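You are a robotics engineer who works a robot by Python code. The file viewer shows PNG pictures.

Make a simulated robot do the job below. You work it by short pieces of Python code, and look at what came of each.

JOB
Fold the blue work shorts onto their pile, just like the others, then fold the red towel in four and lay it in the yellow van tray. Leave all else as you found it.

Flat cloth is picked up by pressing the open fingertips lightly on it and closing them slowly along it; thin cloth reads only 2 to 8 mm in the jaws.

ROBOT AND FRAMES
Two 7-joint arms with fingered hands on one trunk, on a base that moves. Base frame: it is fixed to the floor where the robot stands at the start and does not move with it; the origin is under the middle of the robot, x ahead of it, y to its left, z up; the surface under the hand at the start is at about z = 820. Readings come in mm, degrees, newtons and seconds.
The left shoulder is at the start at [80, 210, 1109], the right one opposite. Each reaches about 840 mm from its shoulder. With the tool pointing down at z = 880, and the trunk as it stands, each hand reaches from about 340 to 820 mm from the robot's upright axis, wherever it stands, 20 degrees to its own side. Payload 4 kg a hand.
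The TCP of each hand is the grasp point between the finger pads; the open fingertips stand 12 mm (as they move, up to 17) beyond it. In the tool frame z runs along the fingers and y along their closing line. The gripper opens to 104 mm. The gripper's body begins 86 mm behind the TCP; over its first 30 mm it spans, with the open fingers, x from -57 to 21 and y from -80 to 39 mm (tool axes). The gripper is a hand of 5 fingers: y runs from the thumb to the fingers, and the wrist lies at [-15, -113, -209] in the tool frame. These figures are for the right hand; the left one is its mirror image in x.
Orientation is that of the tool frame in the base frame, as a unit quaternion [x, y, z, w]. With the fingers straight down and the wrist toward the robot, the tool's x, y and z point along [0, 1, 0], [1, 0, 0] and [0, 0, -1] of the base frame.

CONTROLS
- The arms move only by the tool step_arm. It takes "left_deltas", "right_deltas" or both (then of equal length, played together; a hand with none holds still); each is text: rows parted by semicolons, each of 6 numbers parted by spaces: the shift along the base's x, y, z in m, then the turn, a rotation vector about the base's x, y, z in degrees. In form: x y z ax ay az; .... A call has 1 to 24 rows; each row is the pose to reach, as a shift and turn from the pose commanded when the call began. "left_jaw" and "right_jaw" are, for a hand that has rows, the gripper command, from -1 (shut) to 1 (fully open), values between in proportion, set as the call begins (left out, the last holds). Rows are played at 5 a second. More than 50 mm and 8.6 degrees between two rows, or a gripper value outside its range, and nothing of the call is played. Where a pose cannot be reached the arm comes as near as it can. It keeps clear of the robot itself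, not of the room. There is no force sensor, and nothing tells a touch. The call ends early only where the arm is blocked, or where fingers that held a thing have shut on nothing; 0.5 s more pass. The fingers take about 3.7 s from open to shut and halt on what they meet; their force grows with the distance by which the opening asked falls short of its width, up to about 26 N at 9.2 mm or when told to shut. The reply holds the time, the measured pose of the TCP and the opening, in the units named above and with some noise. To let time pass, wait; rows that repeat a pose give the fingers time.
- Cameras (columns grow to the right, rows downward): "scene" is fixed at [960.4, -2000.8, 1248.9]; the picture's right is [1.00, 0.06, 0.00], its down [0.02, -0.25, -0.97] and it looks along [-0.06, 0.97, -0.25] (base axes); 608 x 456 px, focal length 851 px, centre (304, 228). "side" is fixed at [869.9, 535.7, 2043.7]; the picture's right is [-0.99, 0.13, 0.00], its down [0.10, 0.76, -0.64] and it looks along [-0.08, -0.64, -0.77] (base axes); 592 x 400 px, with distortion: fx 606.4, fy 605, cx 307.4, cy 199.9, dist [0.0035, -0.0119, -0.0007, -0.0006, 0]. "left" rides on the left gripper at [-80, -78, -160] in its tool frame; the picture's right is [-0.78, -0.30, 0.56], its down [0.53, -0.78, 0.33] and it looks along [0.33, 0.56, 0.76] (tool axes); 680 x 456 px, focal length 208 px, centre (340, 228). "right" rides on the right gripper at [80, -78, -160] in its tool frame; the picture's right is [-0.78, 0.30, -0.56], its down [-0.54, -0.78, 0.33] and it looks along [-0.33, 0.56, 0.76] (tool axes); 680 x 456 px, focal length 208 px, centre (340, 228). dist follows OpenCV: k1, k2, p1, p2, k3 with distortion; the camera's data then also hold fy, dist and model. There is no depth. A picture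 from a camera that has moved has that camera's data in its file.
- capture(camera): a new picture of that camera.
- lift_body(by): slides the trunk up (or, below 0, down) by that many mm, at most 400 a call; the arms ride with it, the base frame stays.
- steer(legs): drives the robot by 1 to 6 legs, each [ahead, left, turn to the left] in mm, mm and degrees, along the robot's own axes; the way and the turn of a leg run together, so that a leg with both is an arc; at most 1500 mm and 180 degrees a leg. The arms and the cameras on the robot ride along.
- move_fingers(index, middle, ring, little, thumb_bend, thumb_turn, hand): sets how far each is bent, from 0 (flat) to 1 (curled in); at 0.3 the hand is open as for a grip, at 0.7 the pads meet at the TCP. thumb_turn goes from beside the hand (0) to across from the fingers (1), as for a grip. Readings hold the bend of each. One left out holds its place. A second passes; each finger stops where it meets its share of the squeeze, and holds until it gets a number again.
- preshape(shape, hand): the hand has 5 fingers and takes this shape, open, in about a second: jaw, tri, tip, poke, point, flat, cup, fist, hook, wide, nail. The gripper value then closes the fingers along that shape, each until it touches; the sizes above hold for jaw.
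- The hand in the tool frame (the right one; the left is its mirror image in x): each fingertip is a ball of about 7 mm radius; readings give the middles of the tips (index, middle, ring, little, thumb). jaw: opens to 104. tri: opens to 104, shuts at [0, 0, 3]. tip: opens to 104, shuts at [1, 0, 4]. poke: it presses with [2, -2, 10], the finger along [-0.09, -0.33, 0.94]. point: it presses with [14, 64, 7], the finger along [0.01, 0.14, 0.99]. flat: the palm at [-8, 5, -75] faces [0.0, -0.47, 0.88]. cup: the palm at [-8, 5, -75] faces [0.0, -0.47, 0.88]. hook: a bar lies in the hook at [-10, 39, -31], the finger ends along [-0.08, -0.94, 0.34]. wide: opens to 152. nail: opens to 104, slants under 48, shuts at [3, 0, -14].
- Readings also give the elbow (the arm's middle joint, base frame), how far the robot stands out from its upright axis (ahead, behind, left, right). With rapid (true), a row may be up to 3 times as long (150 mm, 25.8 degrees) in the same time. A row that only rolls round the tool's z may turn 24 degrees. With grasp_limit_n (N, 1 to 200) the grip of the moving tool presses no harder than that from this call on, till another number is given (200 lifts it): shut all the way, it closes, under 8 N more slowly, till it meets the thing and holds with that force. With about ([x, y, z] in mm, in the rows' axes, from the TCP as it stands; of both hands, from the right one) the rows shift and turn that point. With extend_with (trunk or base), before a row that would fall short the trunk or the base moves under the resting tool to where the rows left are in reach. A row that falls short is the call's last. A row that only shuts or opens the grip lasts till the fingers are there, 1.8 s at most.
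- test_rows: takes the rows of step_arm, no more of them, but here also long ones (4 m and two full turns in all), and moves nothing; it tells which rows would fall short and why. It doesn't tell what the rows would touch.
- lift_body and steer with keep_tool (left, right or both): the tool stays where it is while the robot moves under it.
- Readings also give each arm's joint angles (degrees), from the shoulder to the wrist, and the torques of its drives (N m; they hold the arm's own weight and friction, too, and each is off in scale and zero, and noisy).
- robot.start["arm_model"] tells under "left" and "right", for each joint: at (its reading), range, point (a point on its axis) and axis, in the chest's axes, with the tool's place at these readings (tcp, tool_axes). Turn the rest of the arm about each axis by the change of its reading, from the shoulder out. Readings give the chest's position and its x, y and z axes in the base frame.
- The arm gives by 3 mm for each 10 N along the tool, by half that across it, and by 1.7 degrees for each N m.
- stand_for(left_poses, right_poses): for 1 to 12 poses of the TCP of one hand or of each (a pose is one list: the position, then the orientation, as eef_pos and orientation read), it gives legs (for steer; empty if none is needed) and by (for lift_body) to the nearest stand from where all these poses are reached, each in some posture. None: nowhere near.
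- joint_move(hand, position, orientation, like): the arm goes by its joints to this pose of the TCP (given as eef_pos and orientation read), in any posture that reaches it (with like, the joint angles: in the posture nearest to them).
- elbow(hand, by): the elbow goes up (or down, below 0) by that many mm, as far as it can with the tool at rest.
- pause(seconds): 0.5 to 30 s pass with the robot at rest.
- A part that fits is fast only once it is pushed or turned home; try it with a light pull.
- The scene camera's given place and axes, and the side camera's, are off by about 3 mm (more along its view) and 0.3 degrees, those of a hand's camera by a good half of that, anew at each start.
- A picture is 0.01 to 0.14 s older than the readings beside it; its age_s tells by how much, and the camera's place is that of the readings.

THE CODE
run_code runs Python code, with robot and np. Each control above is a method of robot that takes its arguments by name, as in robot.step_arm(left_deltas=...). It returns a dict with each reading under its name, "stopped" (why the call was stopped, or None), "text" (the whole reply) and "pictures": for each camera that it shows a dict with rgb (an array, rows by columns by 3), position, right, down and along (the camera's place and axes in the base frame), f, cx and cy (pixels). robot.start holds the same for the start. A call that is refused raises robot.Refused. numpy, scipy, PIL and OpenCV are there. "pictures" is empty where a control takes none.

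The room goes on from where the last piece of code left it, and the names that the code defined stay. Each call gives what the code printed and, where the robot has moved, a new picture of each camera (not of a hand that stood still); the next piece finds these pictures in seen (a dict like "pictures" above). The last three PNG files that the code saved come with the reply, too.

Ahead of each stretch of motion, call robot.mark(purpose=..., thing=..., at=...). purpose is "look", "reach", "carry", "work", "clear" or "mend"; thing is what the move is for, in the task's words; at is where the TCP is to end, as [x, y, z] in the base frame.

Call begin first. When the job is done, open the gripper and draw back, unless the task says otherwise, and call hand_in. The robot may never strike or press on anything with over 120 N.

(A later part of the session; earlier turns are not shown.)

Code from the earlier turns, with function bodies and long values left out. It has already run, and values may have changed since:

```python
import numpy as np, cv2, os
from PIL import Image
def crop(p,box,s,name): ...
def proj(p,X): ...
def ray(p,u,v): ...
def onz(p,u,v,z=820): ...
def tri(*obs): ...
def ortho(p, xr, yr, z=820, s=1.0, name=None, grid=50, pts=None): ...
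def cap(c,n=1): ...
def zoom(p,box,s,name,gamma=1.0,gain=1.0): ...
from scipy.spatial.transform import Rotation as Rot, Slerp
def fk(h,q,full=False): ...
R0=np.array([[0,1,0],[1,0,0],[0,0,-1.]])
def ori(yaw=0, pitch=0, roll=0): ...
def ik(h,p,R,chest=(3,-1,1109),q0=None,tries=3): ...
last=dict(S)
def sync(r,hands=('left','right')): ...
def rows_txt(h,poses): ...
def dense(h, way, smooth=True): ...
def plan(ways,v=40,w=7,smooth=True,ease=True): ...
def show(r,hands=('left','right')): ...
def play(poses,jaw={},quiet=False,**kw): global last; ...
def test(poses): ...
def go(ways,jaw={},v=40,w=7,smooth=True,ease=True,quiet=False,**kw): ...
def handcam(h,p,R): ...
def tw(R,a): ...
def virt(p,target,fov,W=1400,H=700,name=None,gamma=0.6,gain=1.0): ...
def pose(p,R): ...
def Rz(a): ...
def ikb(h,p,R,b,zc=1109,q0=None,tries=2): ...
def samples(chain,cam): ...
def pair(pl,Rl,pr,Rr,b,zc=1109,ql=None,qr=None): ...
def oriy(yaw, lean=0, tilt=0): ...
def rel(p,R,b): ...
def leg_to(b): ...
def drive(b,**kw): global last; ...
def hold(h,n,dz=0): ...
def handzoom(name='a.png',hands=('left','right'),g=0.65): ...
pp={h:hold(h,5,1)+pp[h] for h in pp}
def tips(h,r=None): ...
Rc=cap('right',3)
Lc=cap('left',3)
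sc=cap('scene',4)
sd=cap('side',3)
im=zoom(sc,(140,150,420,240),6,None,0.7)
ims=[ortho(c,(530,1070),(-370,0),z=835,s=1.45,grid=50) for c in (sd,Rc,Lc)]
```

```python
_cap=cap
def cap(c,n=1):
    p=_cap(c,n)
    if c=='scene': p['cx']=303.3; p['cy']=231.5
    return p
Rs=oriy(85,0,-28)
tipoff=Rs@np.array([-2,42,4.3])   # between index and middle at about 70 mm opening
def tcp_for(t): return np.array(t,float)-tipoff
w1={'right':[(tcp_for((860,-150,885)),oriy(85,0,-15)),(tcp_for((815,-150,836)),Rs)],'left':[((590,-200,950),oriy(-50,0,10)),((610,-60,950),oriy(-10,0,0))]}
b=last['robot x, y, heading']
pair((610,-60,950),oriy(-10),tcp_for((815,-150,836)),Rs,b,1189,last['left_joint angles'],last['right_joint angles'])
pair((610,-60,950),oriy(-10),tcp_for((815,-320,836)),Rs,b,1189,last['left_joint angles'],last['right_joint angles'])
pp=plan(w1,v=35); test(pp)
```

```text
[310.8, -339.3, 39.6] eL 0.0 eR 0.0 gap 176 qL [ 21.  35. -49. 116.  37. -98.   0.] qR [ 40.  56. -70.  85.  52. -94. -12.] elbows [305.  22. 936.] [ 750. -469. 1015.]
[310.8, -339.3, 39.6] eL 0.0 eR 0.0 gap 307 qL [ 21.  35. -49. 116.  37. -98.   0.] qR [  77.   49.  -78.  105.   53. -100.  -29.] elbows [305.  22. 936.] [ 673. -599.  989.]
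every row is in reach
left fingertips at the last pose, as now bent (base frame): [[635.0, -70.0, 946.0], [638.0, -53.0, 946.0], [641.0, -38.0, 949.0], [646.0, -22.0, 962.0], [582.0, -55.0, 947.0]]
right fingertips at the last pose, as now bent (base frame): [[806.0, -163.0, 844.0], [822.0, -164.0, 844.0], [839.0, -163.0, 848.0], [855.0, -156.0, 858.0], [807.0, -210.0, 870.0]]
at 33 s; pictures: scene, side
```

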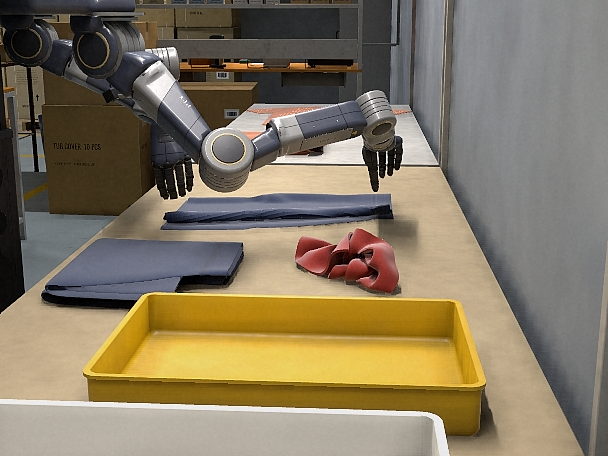

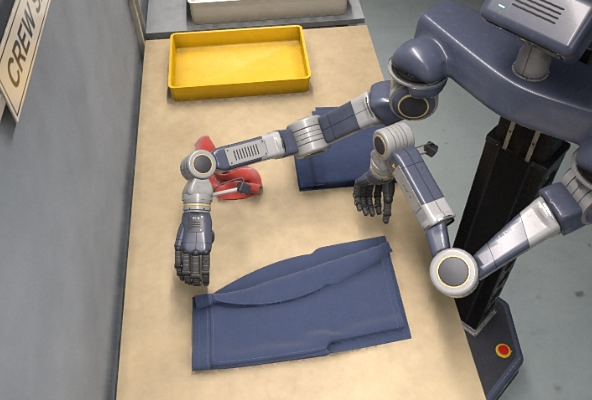

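```python
def world(p,R,b):
    Rb=Rz(b[2]); return Rb@np.array(p,float)+[b[0],b[1],0],Rb@R
pl,Rl=world((590,110,930),ori(0),b)
robot.mark(purpose='mend',thing='turned-back side of the blue shorts',at=tcp_for((815,-150,835)).round().tolist())
w1={'right':[(tcp_for((860,-150,885)),oriy(85,0,-15)),(tcp_for((815,-150,835.5)),Rs)],'left':[((620,-130,950),oriy(-30,0,10)),(pl,Rl)]}
r=go(w1,jaw={'right':0.35,'left':0.35},v=40,w=7.5)
print(tips('right').round(1))
r=go({'right':[(tcp_for((812,-255,835.5)),Rs)]},v=14)
print(tips('right').round(1))
sc=cap('scene',2); zoom(sc,(130,100,420,240),5,'a.png',0.7)
sd=cap('side',2); ortho(sd,(500,1100),(-400,150),z=826,s=1.5,name='b.png')
```

```text
t 37.6 stopped None
  right [ 809.  -184.5  859.3] cmd [ 809.3 -184.8  858.9] dR [-0.1  0.3 -0.1] open 67.8 elbow [759.0, -476.0, 1029.0] q [40.6, 59.1, -73.8, 85.3, 56.3, -92.1, -9.5]
  left [694.5 122.5 929.5] cmd [695.3 121.5 930. ] dR [0.  0.1 0.1] open 69.5 elbow [336.0, 74.0, 987.0] q [20.6, 50.4, -50.3, 87.6, 19.1, -87.8, 34.6]
  base [310.8, -339.3, 39.6] chest [313.0, -338.2, 1188.4]
[[ 806.9 -148.8  836.4]
 [ 823.7 -150.4  836.2]
 [ 840.7 -149.4  840.5]
 [ 856.1 -142.6  850.8]
 [ 805.2 -223.5  876.3]]
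t 39.8 stopped None
  right [ 806.8 -289.5  859.3] cmd [ 806.3 -289.8  858.9] dR [-0.1  0.3 -0.1] open 67.8 elbow [719.0, -566.0, 1011.0] q [63.0, 54.4, -78.8, 100.0, 56.1, -95.5, -17.3]
  base [310.8, -339.3, 39.6] chest [312.9, -338.8, 1189.2]
[[ 804.7 -253.8  836.4]
 [ 821.5 -255.4  836.2]
 [ 838.5 -254.4  840.5]
 [ 853.9 -247.6  850.8]
 [ 803.  -328.5  876.3]]
at 40 s; pictures: scene, right, left, side, a.png, b.png
```

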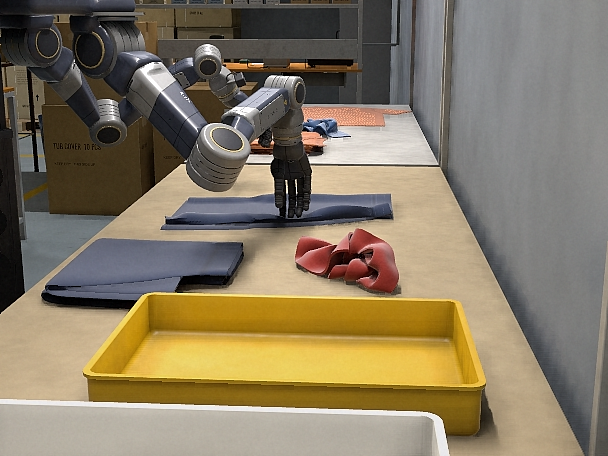

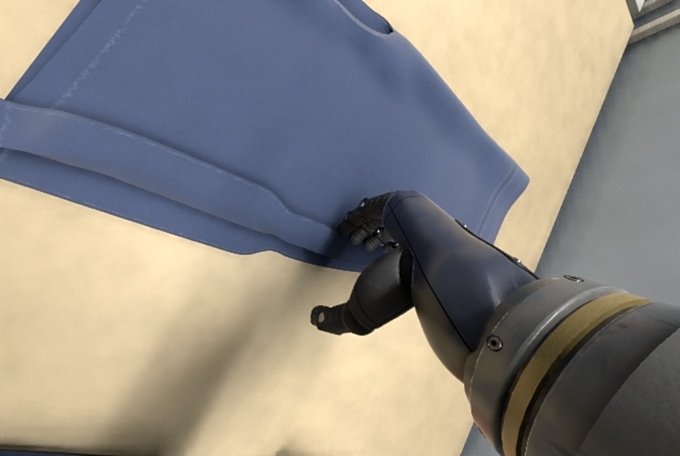

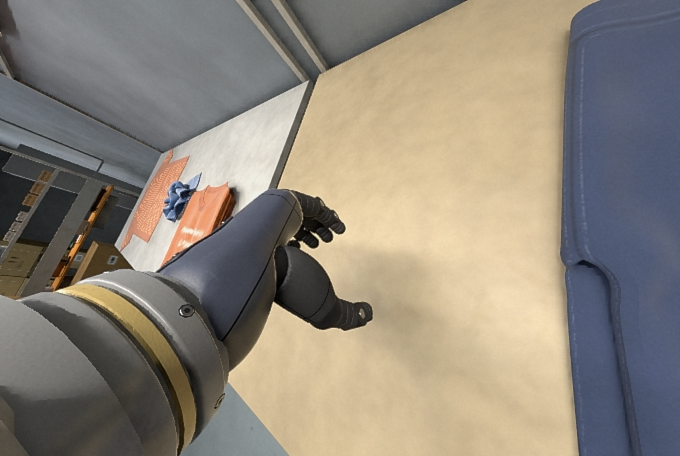

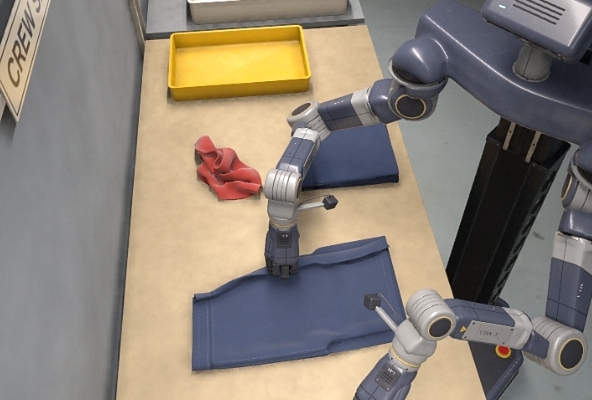

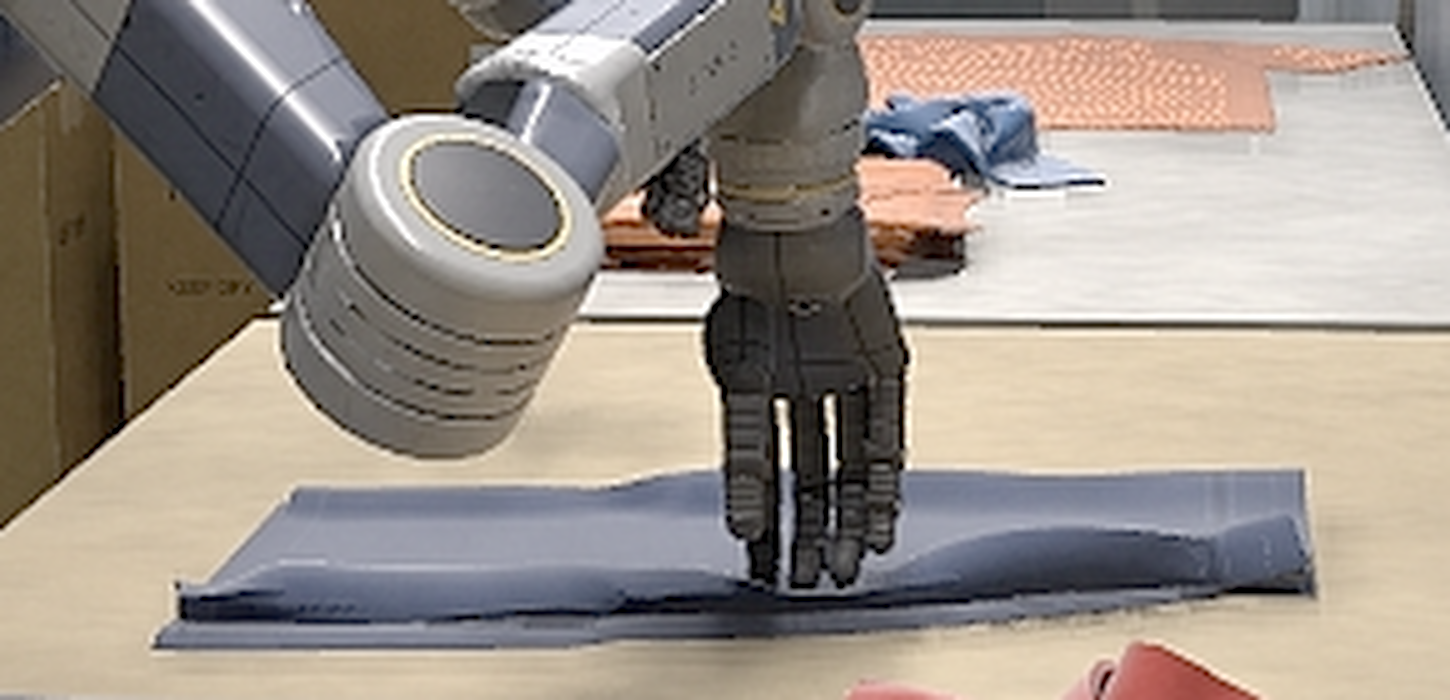

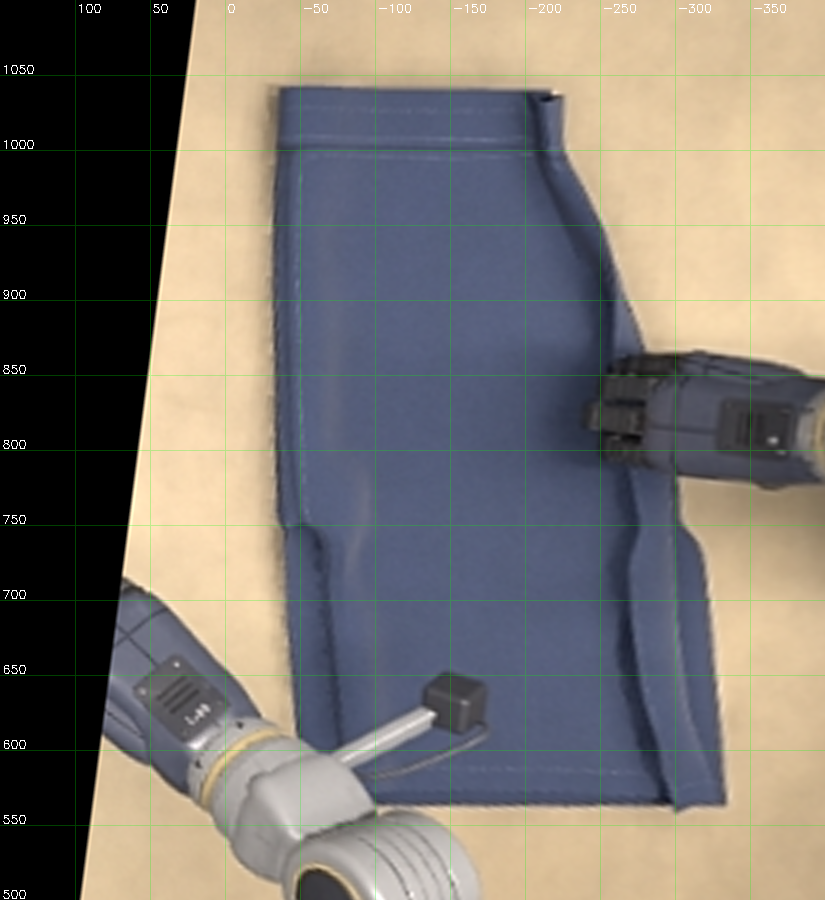

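```python
robot.mark(purpose='mend',thing='turned-back side of the blue shorts',at=tcp_for((806,-345,885)).round().tolist())
r=go({'right':[(tcp_for((810,-295,835.5)),Rs),(tcp_for((808,-320,838)),Rs),(tcp_for((803,-345,885)),oriy(75,0,-18))]},v=14)
sc=cap('scene',2); zoom(sc,(130,100,420,240),5,'a.png',0.7)
sd=cap('side',2); ortho(sd,(500,1100),(-400,150),z=826,s=1.5,name='b.png')
```

```text
t 42.2 stopped None
  right [ 797.4 -379.2  909.2] cmd [ 797.3 -379.8  908.4] dR [-0.1  0.1  0.1] open 68.0 elbow [637.0, -646.0, 1001.0] q [90.5, 52.1, -76.1, 116.9, 62.1, -96.7, -22.1]
  base [310.8, -339.3, 39.6] chest [312.6, -339.1, 1189.0]
at 42 s; pictures: scene, right, side, a.png, b.png
```

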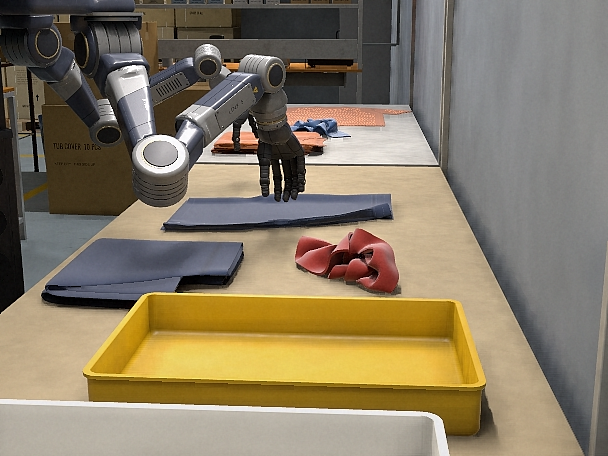

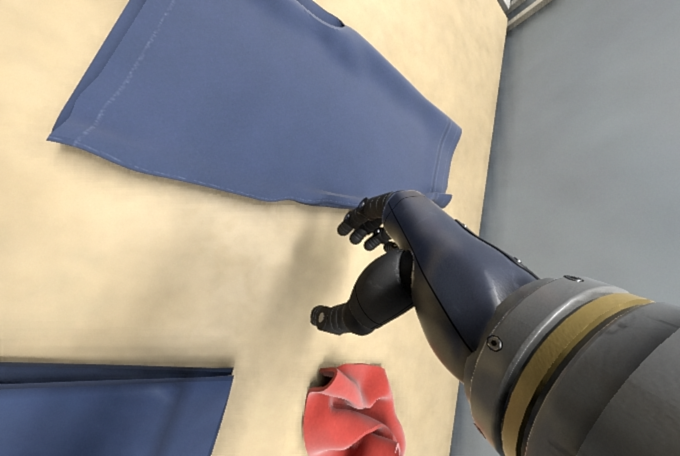

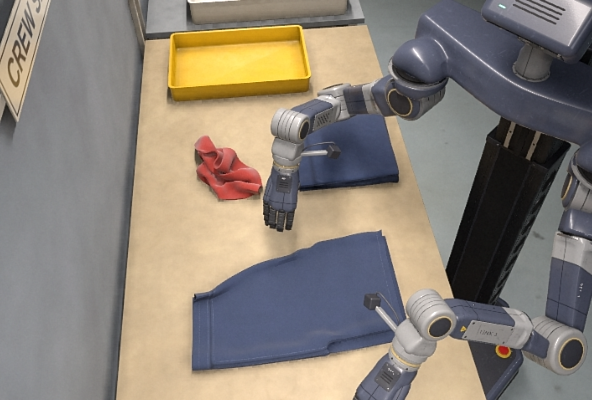

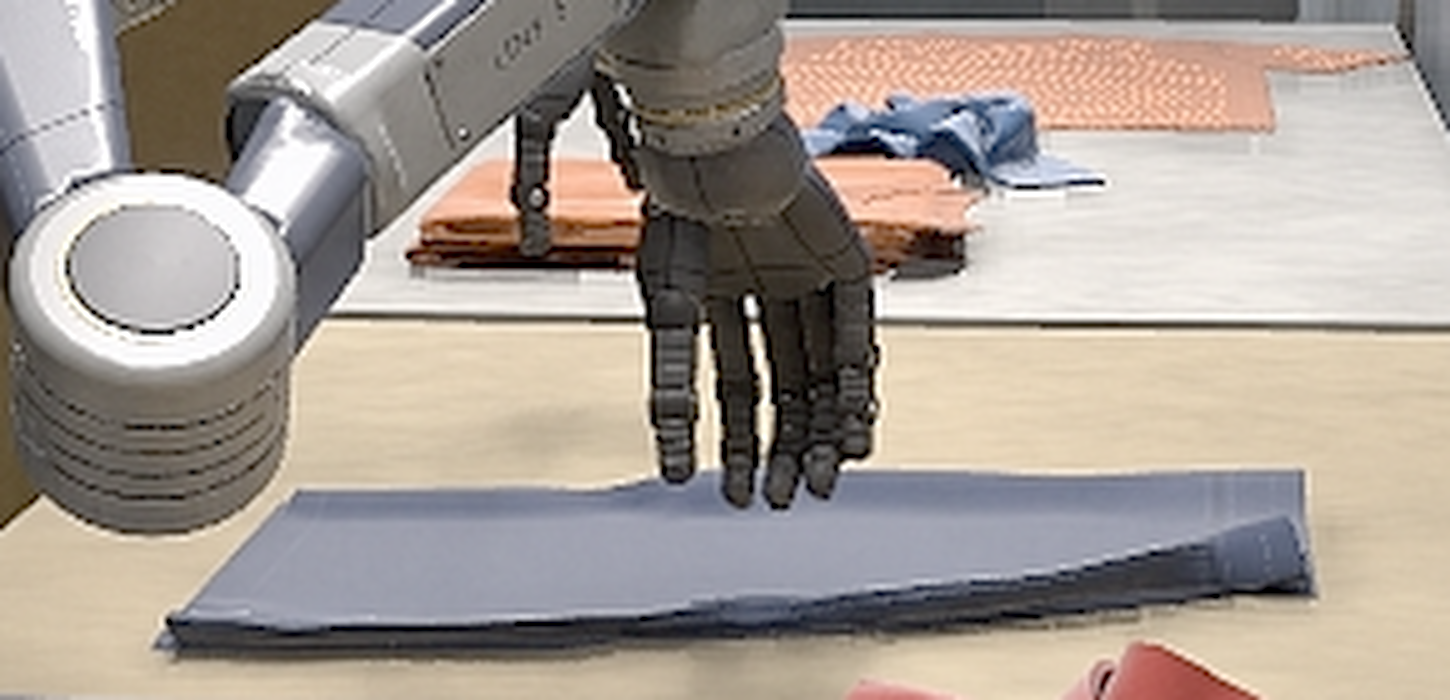

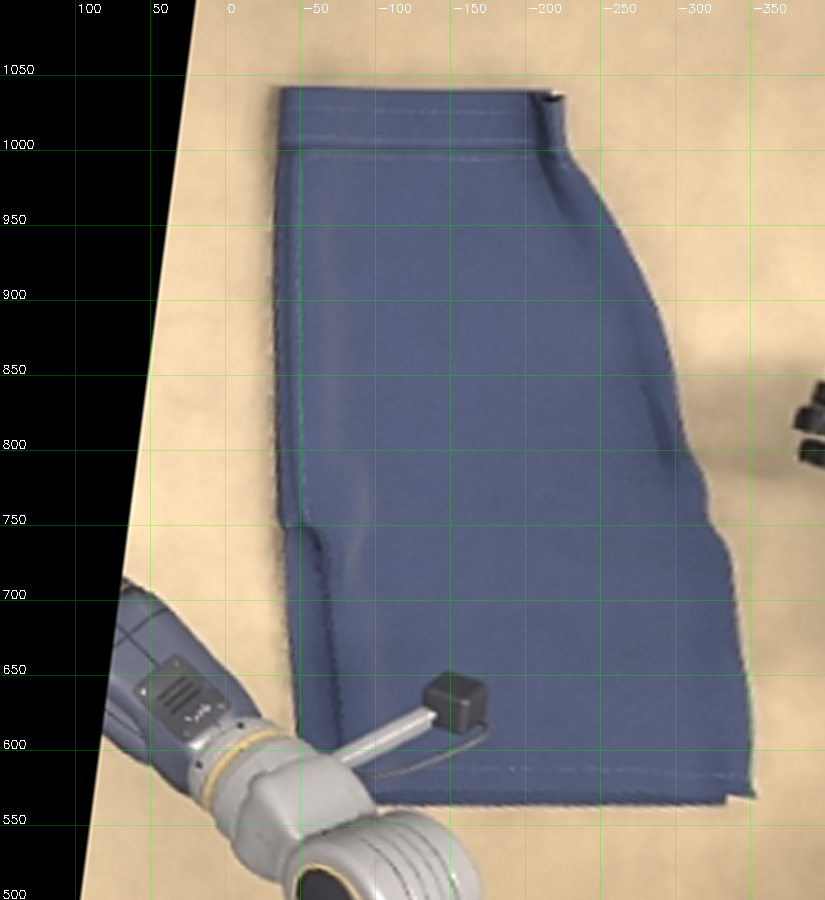

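```python
B3=(170,-178,0)
RL=oriy(0,2,-9);RR=oriy(0,2,9)
pr,Rr=world((590,-100,925),RR,last['robot x, y, heading'])
robot.mark(purpose='reach',thing='crotch line of the blue shorts',at=[765,-272,925])
r=go({'right':[(pr,Rr)]},v=42,w=7.5)
r=drive(B3)
sd=cap('side',2); Lc=cap('left',2);Rc=cap('right',2)
ims=[ortho(c,(530,1070),(-370,0),z=826,s=1.45,grid=50) for c in (sd,Rc,Lc)]
Image.fromarray(np.clip(255*(np.hstack(ims)/255.)**0.7,0,255).astype(np.uint8)).save('b.png')
```

```text
t 44.8 stopped None
  right [829.2 -39.1 925.7] cmd [829.1 -40.3 925. ] dR [ 0.1  0.3 -0. ] open 68.0 elbow [745.0, -430.0, 1008.0] q [29.9, 54.8, -63.4, 89.3, 30.9, -76.6, 45.0]
  base [310.8, -339.3, 39.6] chest [313.0, -338.2, 1188.5]
leg [-79.4 203.5 -39.6]
t 47.5 stopped None
  left [762.1 -67.8 930. ] cmd [762.1 -67.8 930. ] dR [0. 0. 0.] open 69.5 elbow [455.0, 123.0, 988.0] q [20.6, 50.4, -50.3, 87.7, 19.2, -87.8, 34.6]
  right [ 762.4 -278.7  925.7] cmd [ 762.4 -278.7  925.7] dR [-0.  0. -0.] open 68.0 elbow [448.0, -526.0, 1008.0] q [30.0, 54.7, -63.4, 89.4, 30.9, -76.6, 45.0]
  base [170.0, -180.5, -0.1] chest [174.4, -179.0, 1188.5]
at 47 s; pictures: scene, right, left, side, b.png
```

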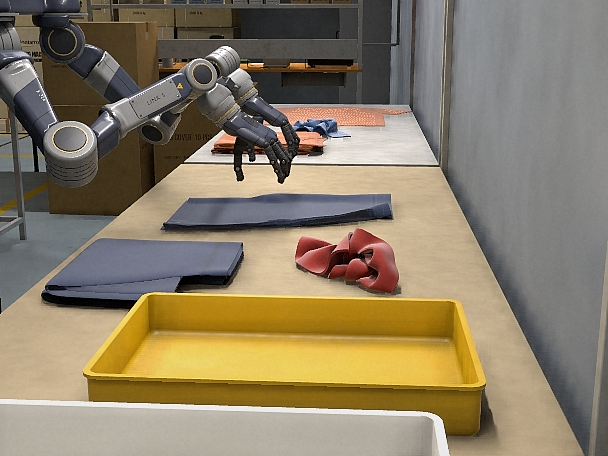

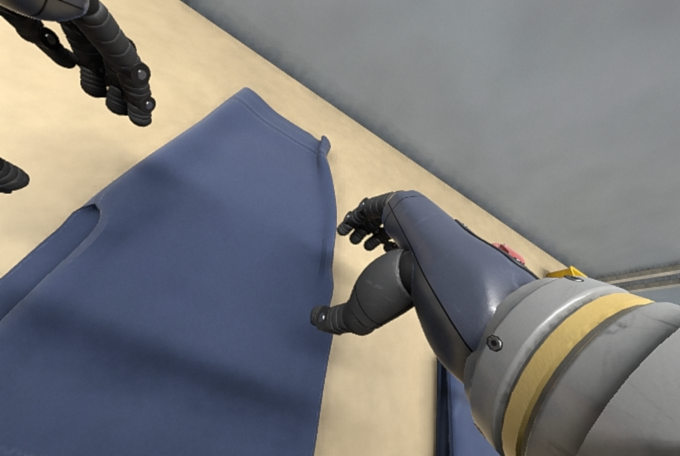

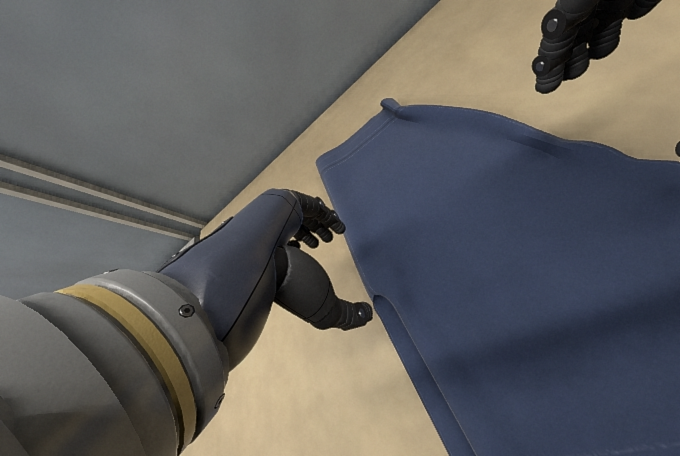

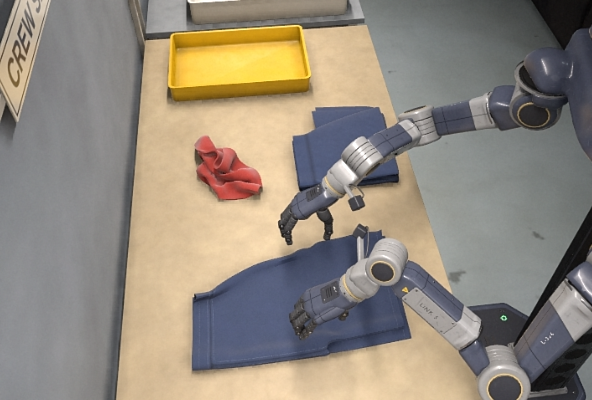

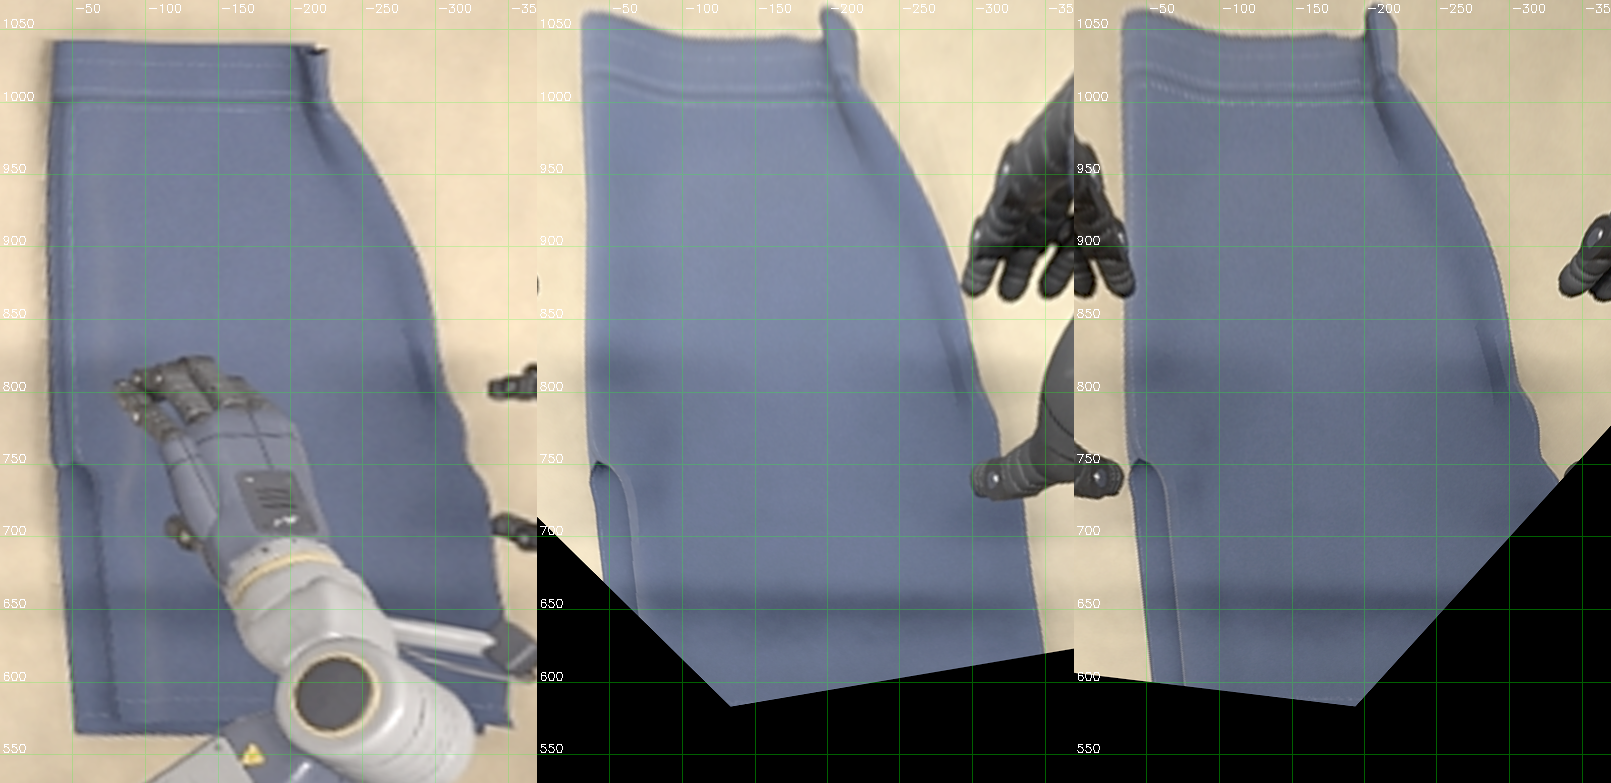

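```python
robot.mark(purpose='reach',thing='crotch line of the blue shorts',at=[765,-268,832])
r=go({'left':[((765,-82,865),RL),((765,-82,832),RL)],'right':[((765,-267,865),RR),((765,-267,832),RR)]},v=18)
print(tips('left').round(1),tips('right').round(1))
r=play({'left':hold('left',12),'right':hold('right',12)},jaw={'left':-1,'right':-1})
for h in('left','right'): print(h,r[h+'_fingertips'])
handzoom()
sc=cap('scene',2); zoom(sc,(130,100,420,240),5,'b.png',0.7)
```

```text
t 49.3 stopped None
  left [765.  -82.  836.4] cmd [765. -82. 832.] dR [-0.  -0.4 -0.2] open 69.5 elbow [398.0, 113.0, 940.0] q [24.1, 36.3, -51.0, 82.7, 15.9, -67.1, 33.0]
  right [ 764.7 -267.2  835.3] cmd [ 765. -267.  832.] dR [ 0.2 -0.1 -0. ] open 68.0 elbow [422.0, -510.0, 974.0] q [29.7, 45.6, -68.6, 81.7, 22.8, -63.8, 45.3]
  base [170.0, -180.3, -0.1] chest [172.4, -179.2, 1188.9]
[[807.3 -88.7 835.7]
 [807.3 -71.3 833.1]
 [808.4 -54.8 833.1]
 [808.5 -36.9 843.8]
 [720.5 -82.6 831.8]] [[ 806.7 -261.2  834.4]
 [ 806.9 -277.7  830.9]
 [ 807.1 -295.2  832.4]
 [ 809.1 -312.2  842.3]
 [ 722.3 -266.3  830.4]]
t 55.2 stopped None
  left [765.4 -82.3 837.3] cmd [765. -82. 832.] dR [-0.2 -0.5 -0. ] open 0.0 elbow [399.0, 112.0, 939.0] q [24.0, 36.3, -50.9, 82.7, 15.8, -67.1, 33.3]
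  right [ 765.3 -265.6  836.8] cmd [ 765. -267.  832.] dR [ 0.2 -0.4  0.1] open 0.0 elbow [423.0, -510.0, 974.0] q [29.6, 45.7, -68.5, 81.8, 22.8, -63.7, 45.3]
  base [170.0, -180.3, -0.1] chest [172.1, -178.9, 1188.7]
left [[-5.7, 2.8, 3.7], [10.7, 3.2, 4.0], [28.5, -0.9, -0.2], [43.2, 2.3, -11.3], [-2.8, -17.0, 2.9]]
right [[7.2, 2.5, 3.5], [-13.9, 4.3, 4.3], [-28.0, 0.5, 0.7], [-43.1, 1.6, -12.7], [-0.8, -15.7, 3.2]]
at 55 s; pictures: scene, right, left, side, a.png, b.png
```

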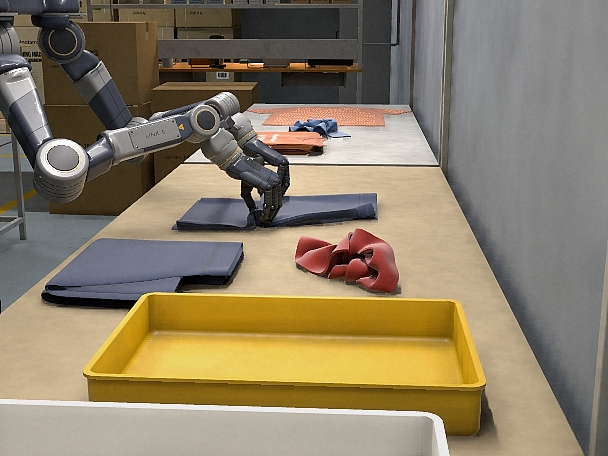

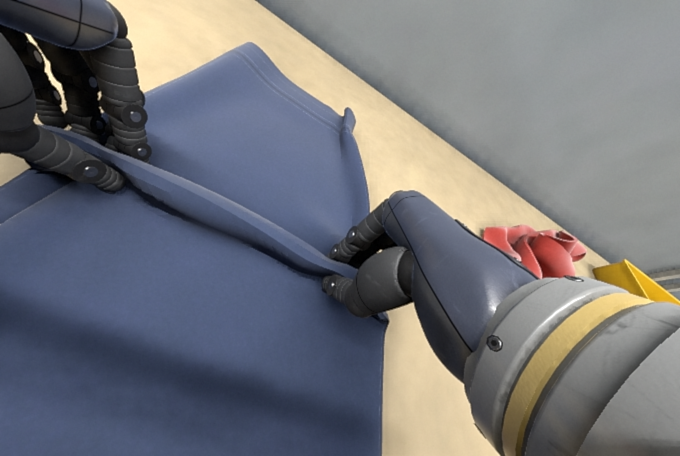

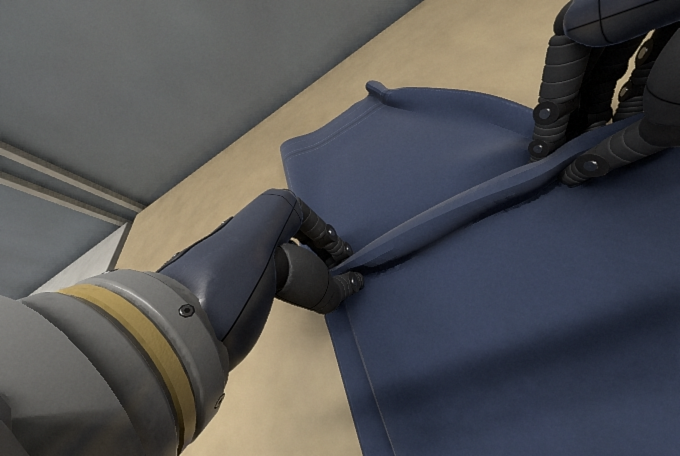

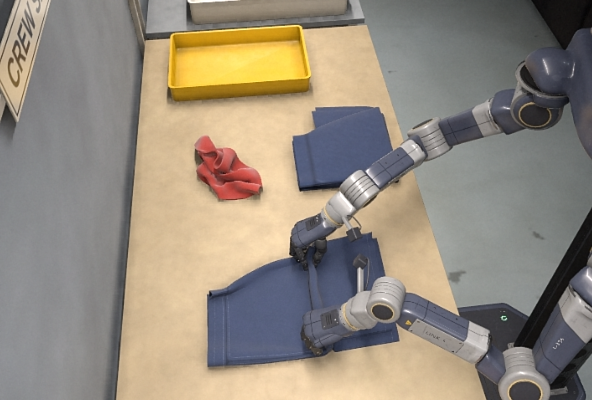

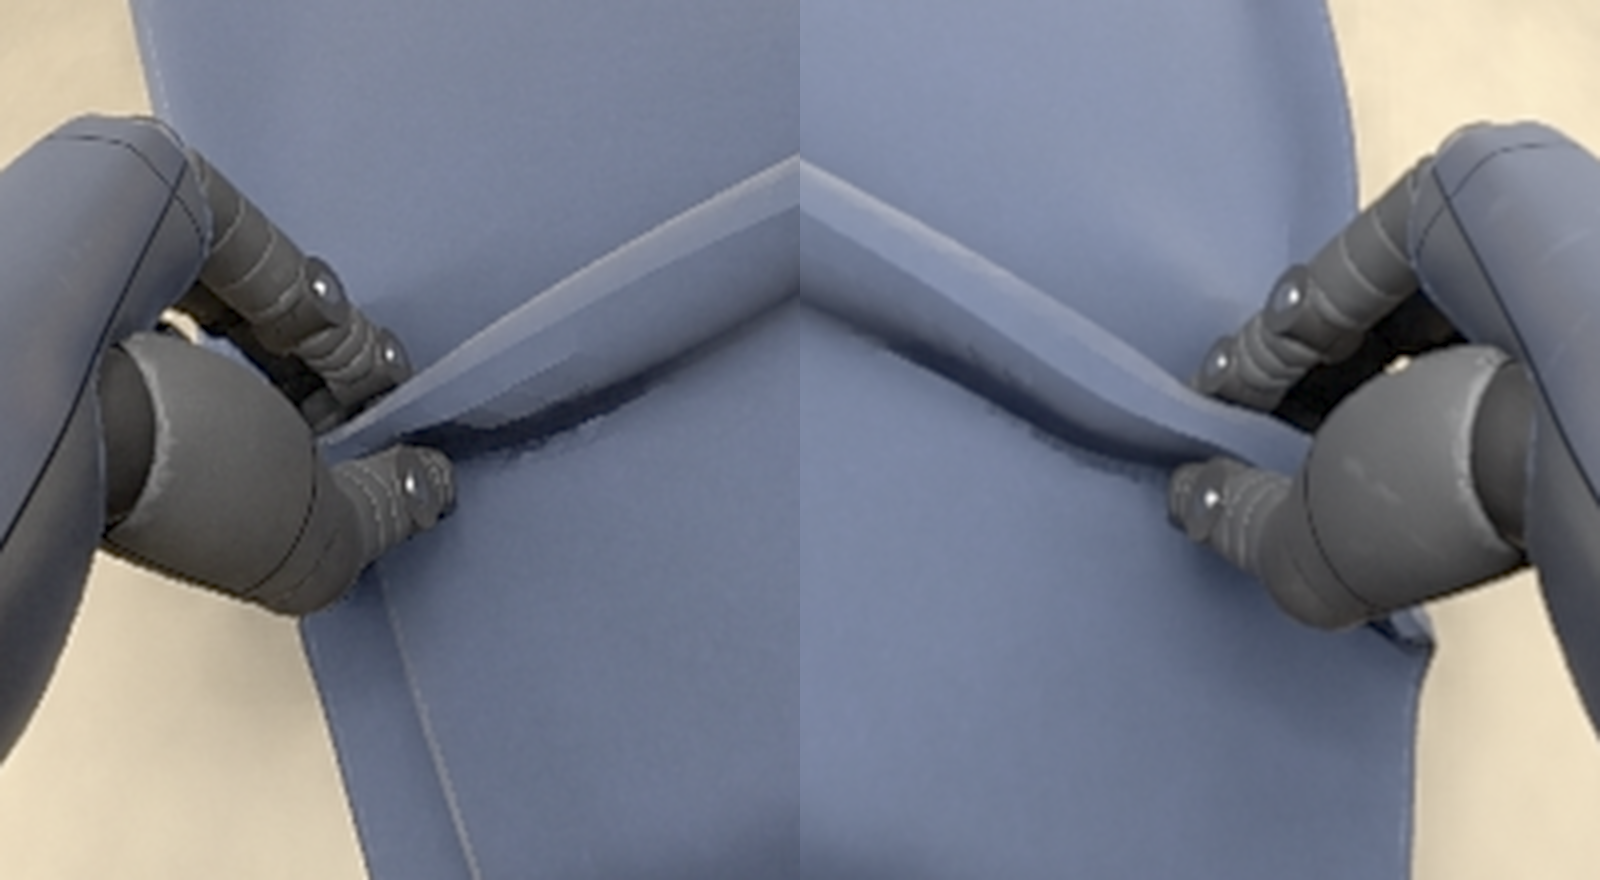

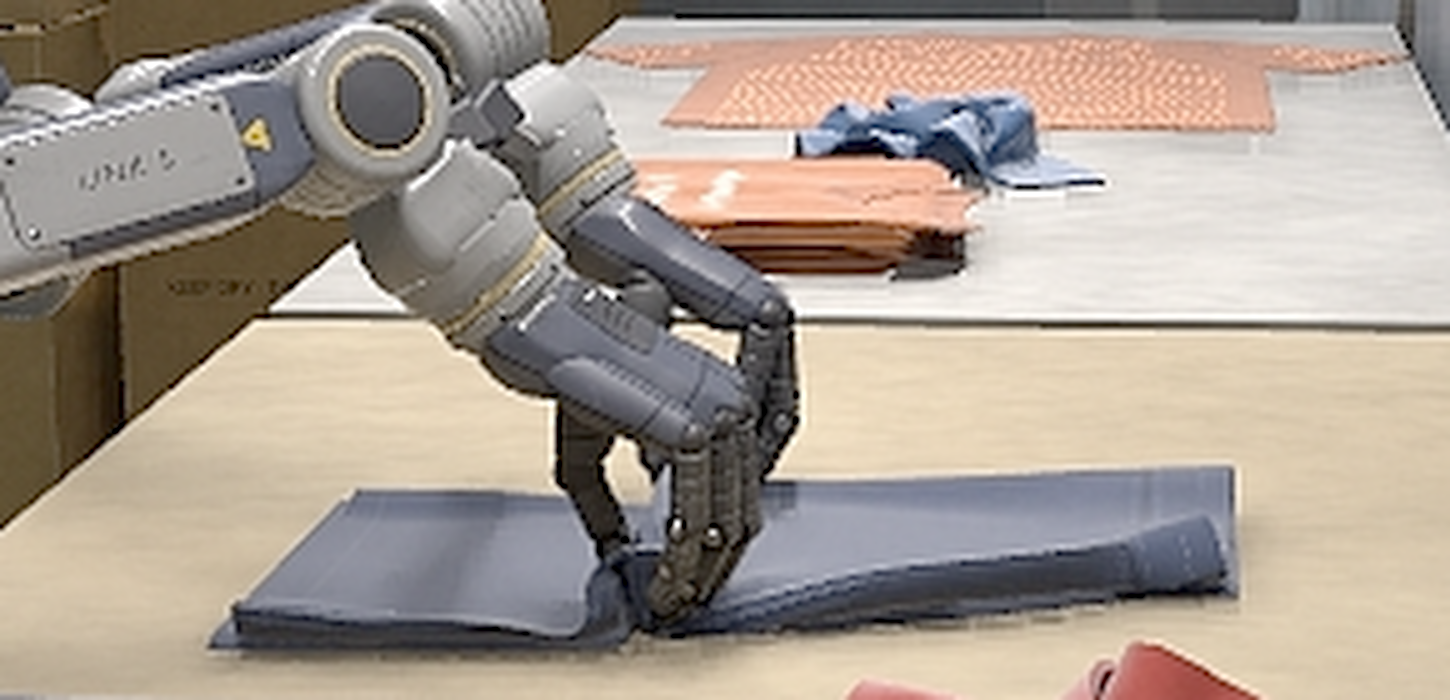

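```python
ql,qr=last['left_joint angles'],last['right_joint angles']
for zc in (1189,1280):
    pair((765,-82,1150),oriy(0,20,-9),(765,-267,1150),oriy(0,20,9),B3,zc,ql,qr)
    pair((775,-563,1130),oriy(0,20,-9),(775,-748,1130),oriy(0,20,9),(40,-659,0),zc,ql,qr)
    pair((500,-563,880),oriy(0,45,-9),(500,-748,880),oriy(0,45,9),(40,-659,0),zc,ql,qr)
robot.mark(purpose='work',thing='fold the blue shorts across',at=[765,-267,1150])
r=go({'left':[((765,-81,940),oriy(0,5,-9))],'right':[((765,-268,940),oriy(0,5,9))]},v=22)
sc=cap('scene',2); zoom(sc,(130,100,420,240),5,'b.png',0.7)
```

```text
(170, -178, 0) eL 0.0 eR 0.0 gap 66 qL [ 16.  68. -37.  98.  22. -96.  40.] qR [ 21.  73. -46.  98.  29. -93.  48.] elbows [ 508.  119. 1062.] [ 509. -505. 1091.]
(40, -659, 0) eL 0.0 eR 0.0 gap 66 qL [ 10.  76. -37.  63.  23. -72.  32.] qR [ 13.  80. -48.  62.  30. -69.  38.] elbows [ 401. -389. 1099.] [ 402. -950. 1123.]
(40, -659, 0) eL 0.0 eR 0.0 gap 45 qL [  58.   48. -136.  112.  -52.  -78.  112.] qR [  53.   49. -135.  112.  -50.  -81.  113.] elbows [ 234. -245. 1000.] [  250. -1067.  1005.]
(170, -178, 0) eL 0.0 eR 0.0 gap 66 qL [ 20.  53. -44. 102.  14. -86.  40.] qR [ 28.  62. -58. 102.  22. -82.  52.] elbows [ 461.  125. 1087.] [ 472. -523. 1130.]
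(40, -659, 0) eL 0.0 eR 0.0 gap 66 qL [ 11.  64. -40.  66.  18. -63.  34.] qR [ 15.  68. -51.  65.  24. -61.  41.] elbows [ 375. -384. 1135.] [ 381. -956. 1159.]
(40, -659, 0) eL 0.0 eR 0.0 gap 45 qL [ 33. -29. -34.  94.  -6.  11.  -1.] qR [  45.   46. -141.   94.  -53.  -83.  130.] elbows [ -18. -526. 1024.] [  273. -1039.  1086.]
t 57.0 stopped None
  left [765.3 -81.4 940.3] cmd [765. -81. 940.] dR [ 0.  -0.1 -0.3] open 0.0 elbow [435.0, 122.0, 969.0] q [22.7, 45.6, -47.4, 92.1, 19.8, -81.0, 35.8]
  right [ 765.  -267.6  940.3] cmd [ 765. -268.  940.] dR [0.  0.  0.1] open 0.0 elbow [453.0, -520.0, 1009.0] q [28.4, 54.9, -62.9, 91.2, 27.8, -76.9, 47.2]
  base [170.0, -180.3, -0.1] chest [174.8, -179.3, 1188.2]
at 57 s; pictures: scene, right, left, side, b.png
```

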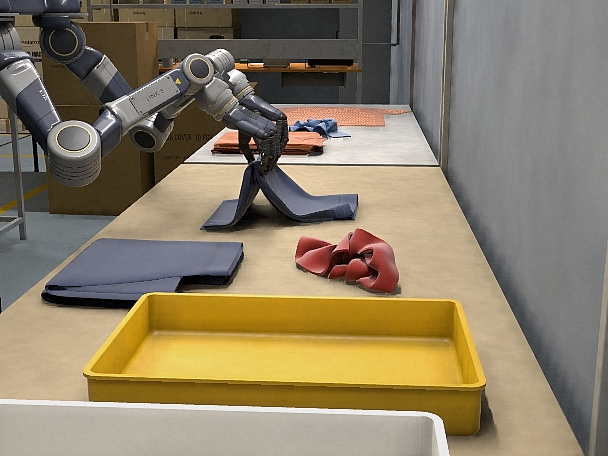

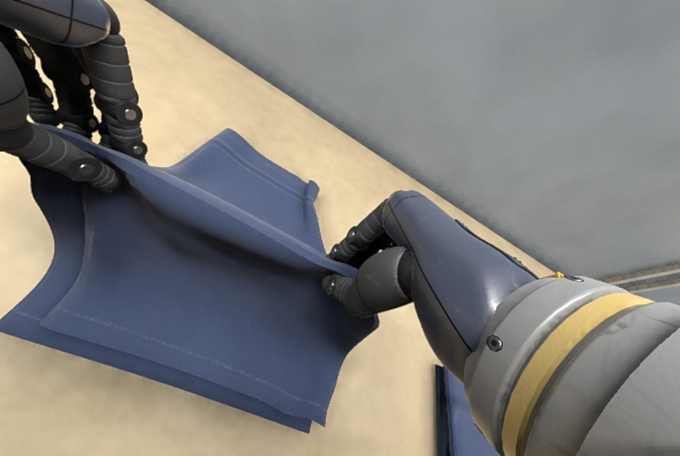

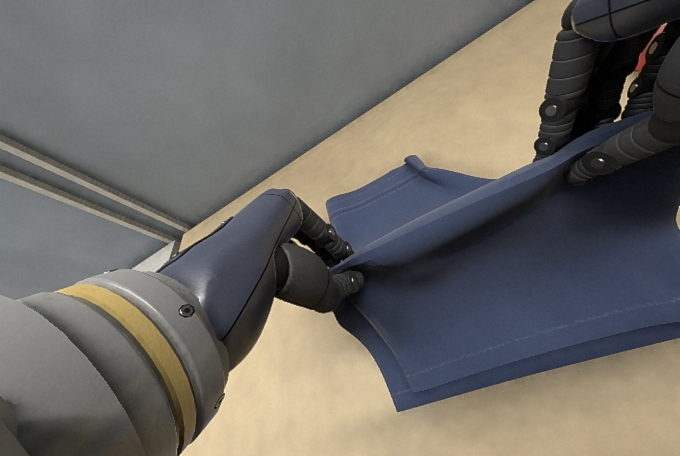

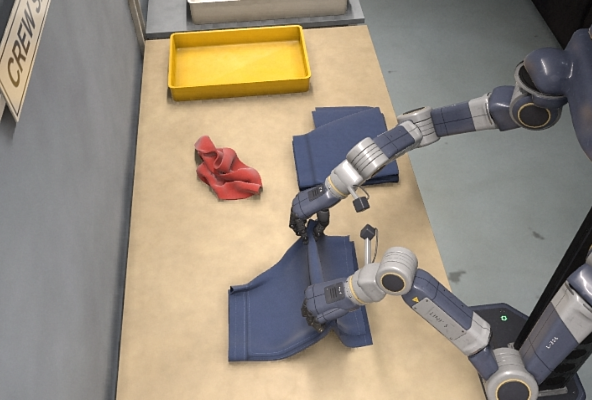

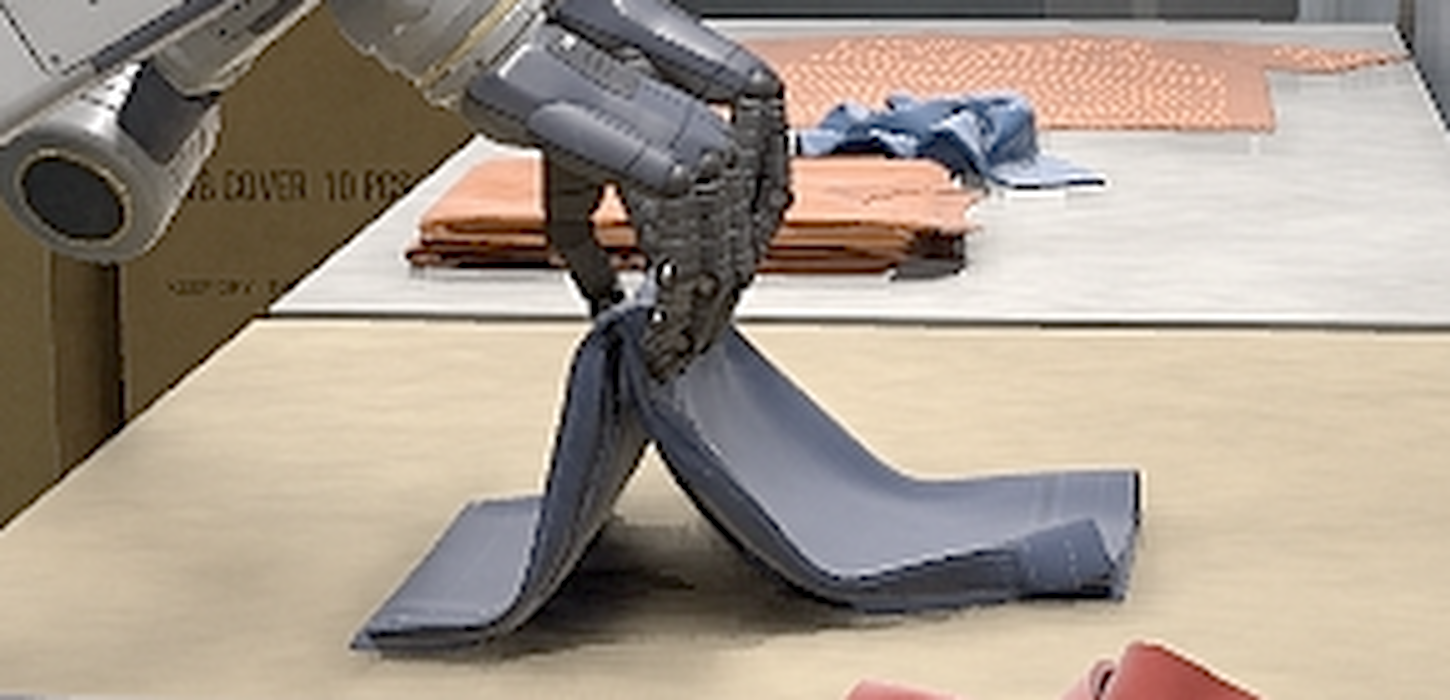

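```python
def orip(pitch,tilt,yaw=0): return Rz(yaw)@Rot.from_euler('y',-pitch,degrees=True).as_matrix()@Rot.from_euler('x',tilt,degrees=True).as_matrix()@R0
B4=(10,-661,0)
ql,qr=last['left_joint angles'],last['right_joint angles']
for x,z,pt in [(775,1130,15),(640,1000,25),(560,925,32),(500,880,38)]:
    ql,qr=pair((x,-562,z),orip(pt,-9),(x,-749,z),orip(pt,9),B4,1189,ql,qr)
r=go({'left':[((765,-81,1140),orip(12,-9))],'right':[((765,-268,1140),orip(12,9))]},v=30)
sc=cap('scene',2); zoom(sc,(170,30,370,240),4,'b.png',0.7)
```

```text
(10, -661, 0) eL 0.0 eR 0.0 gap 79 qL [  7.  83. -36.  46.  31. -68.  24.] qR [  6.  84. -39.  45.  32. -67.  25.] elbows [ 383. -405. 1138.] [ 384. -915. 1143.]
(10, -661, 0) eL 0.0 eR 0.0 gap 79 qL [ 22.  42. -44.  96.   8. -66.  33.] qR [ 22.  43. -47.  96.   8. -67.  37.] elbows [ 261. -369.  955.] [ 267. -957.  962.]
(10, -661, 0) eL 0.0 eR 0.0 gap 79 qL [ 28.   8. -45. 110.  -9. -48.  23.] qR [ 29.   9. -49. 109. -11. -48.  27.] elbows [ 109. -425.  890.] [ 115. -902.  892.]
(10, -661, 0) eL 0.0 eR 0.0 gap 79 qL [ 21. -16. -31. 113.  -9. -23.   8.] qR [ 23. -16. -35. 112. -15. -23.  13.] elbows [  -6. -478.  906.] [  -5. -843.  906.]
t 59.7 stopped None
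  left [ 765.7  -81.8 1139.8] cmd [ 765.  -81. 1140.] dR [ 0.   0.1 -0. ] open 0.0 elbow [516.0, 121.0, 1077.0] q [16.7, 71.3, -35.8, 92.9, 30.5, -99.5, 37.6]
  right [ 764.7 -268.4 1139.5] cmd [ 765. -268. 1140.] dR [ 0.1  0.3 -0.1] open 0.0 elbow [512.0, -516.0, 1114.0] q [22.7, 78.2, -47.6, 92.3, 40.4, -93.8, 46.7]
  base [170.0, -180.3, -0.1] chest [175.2, -179.3, 1188.7]
at 61 s; pictures: scene, right, left, side, b.png
```

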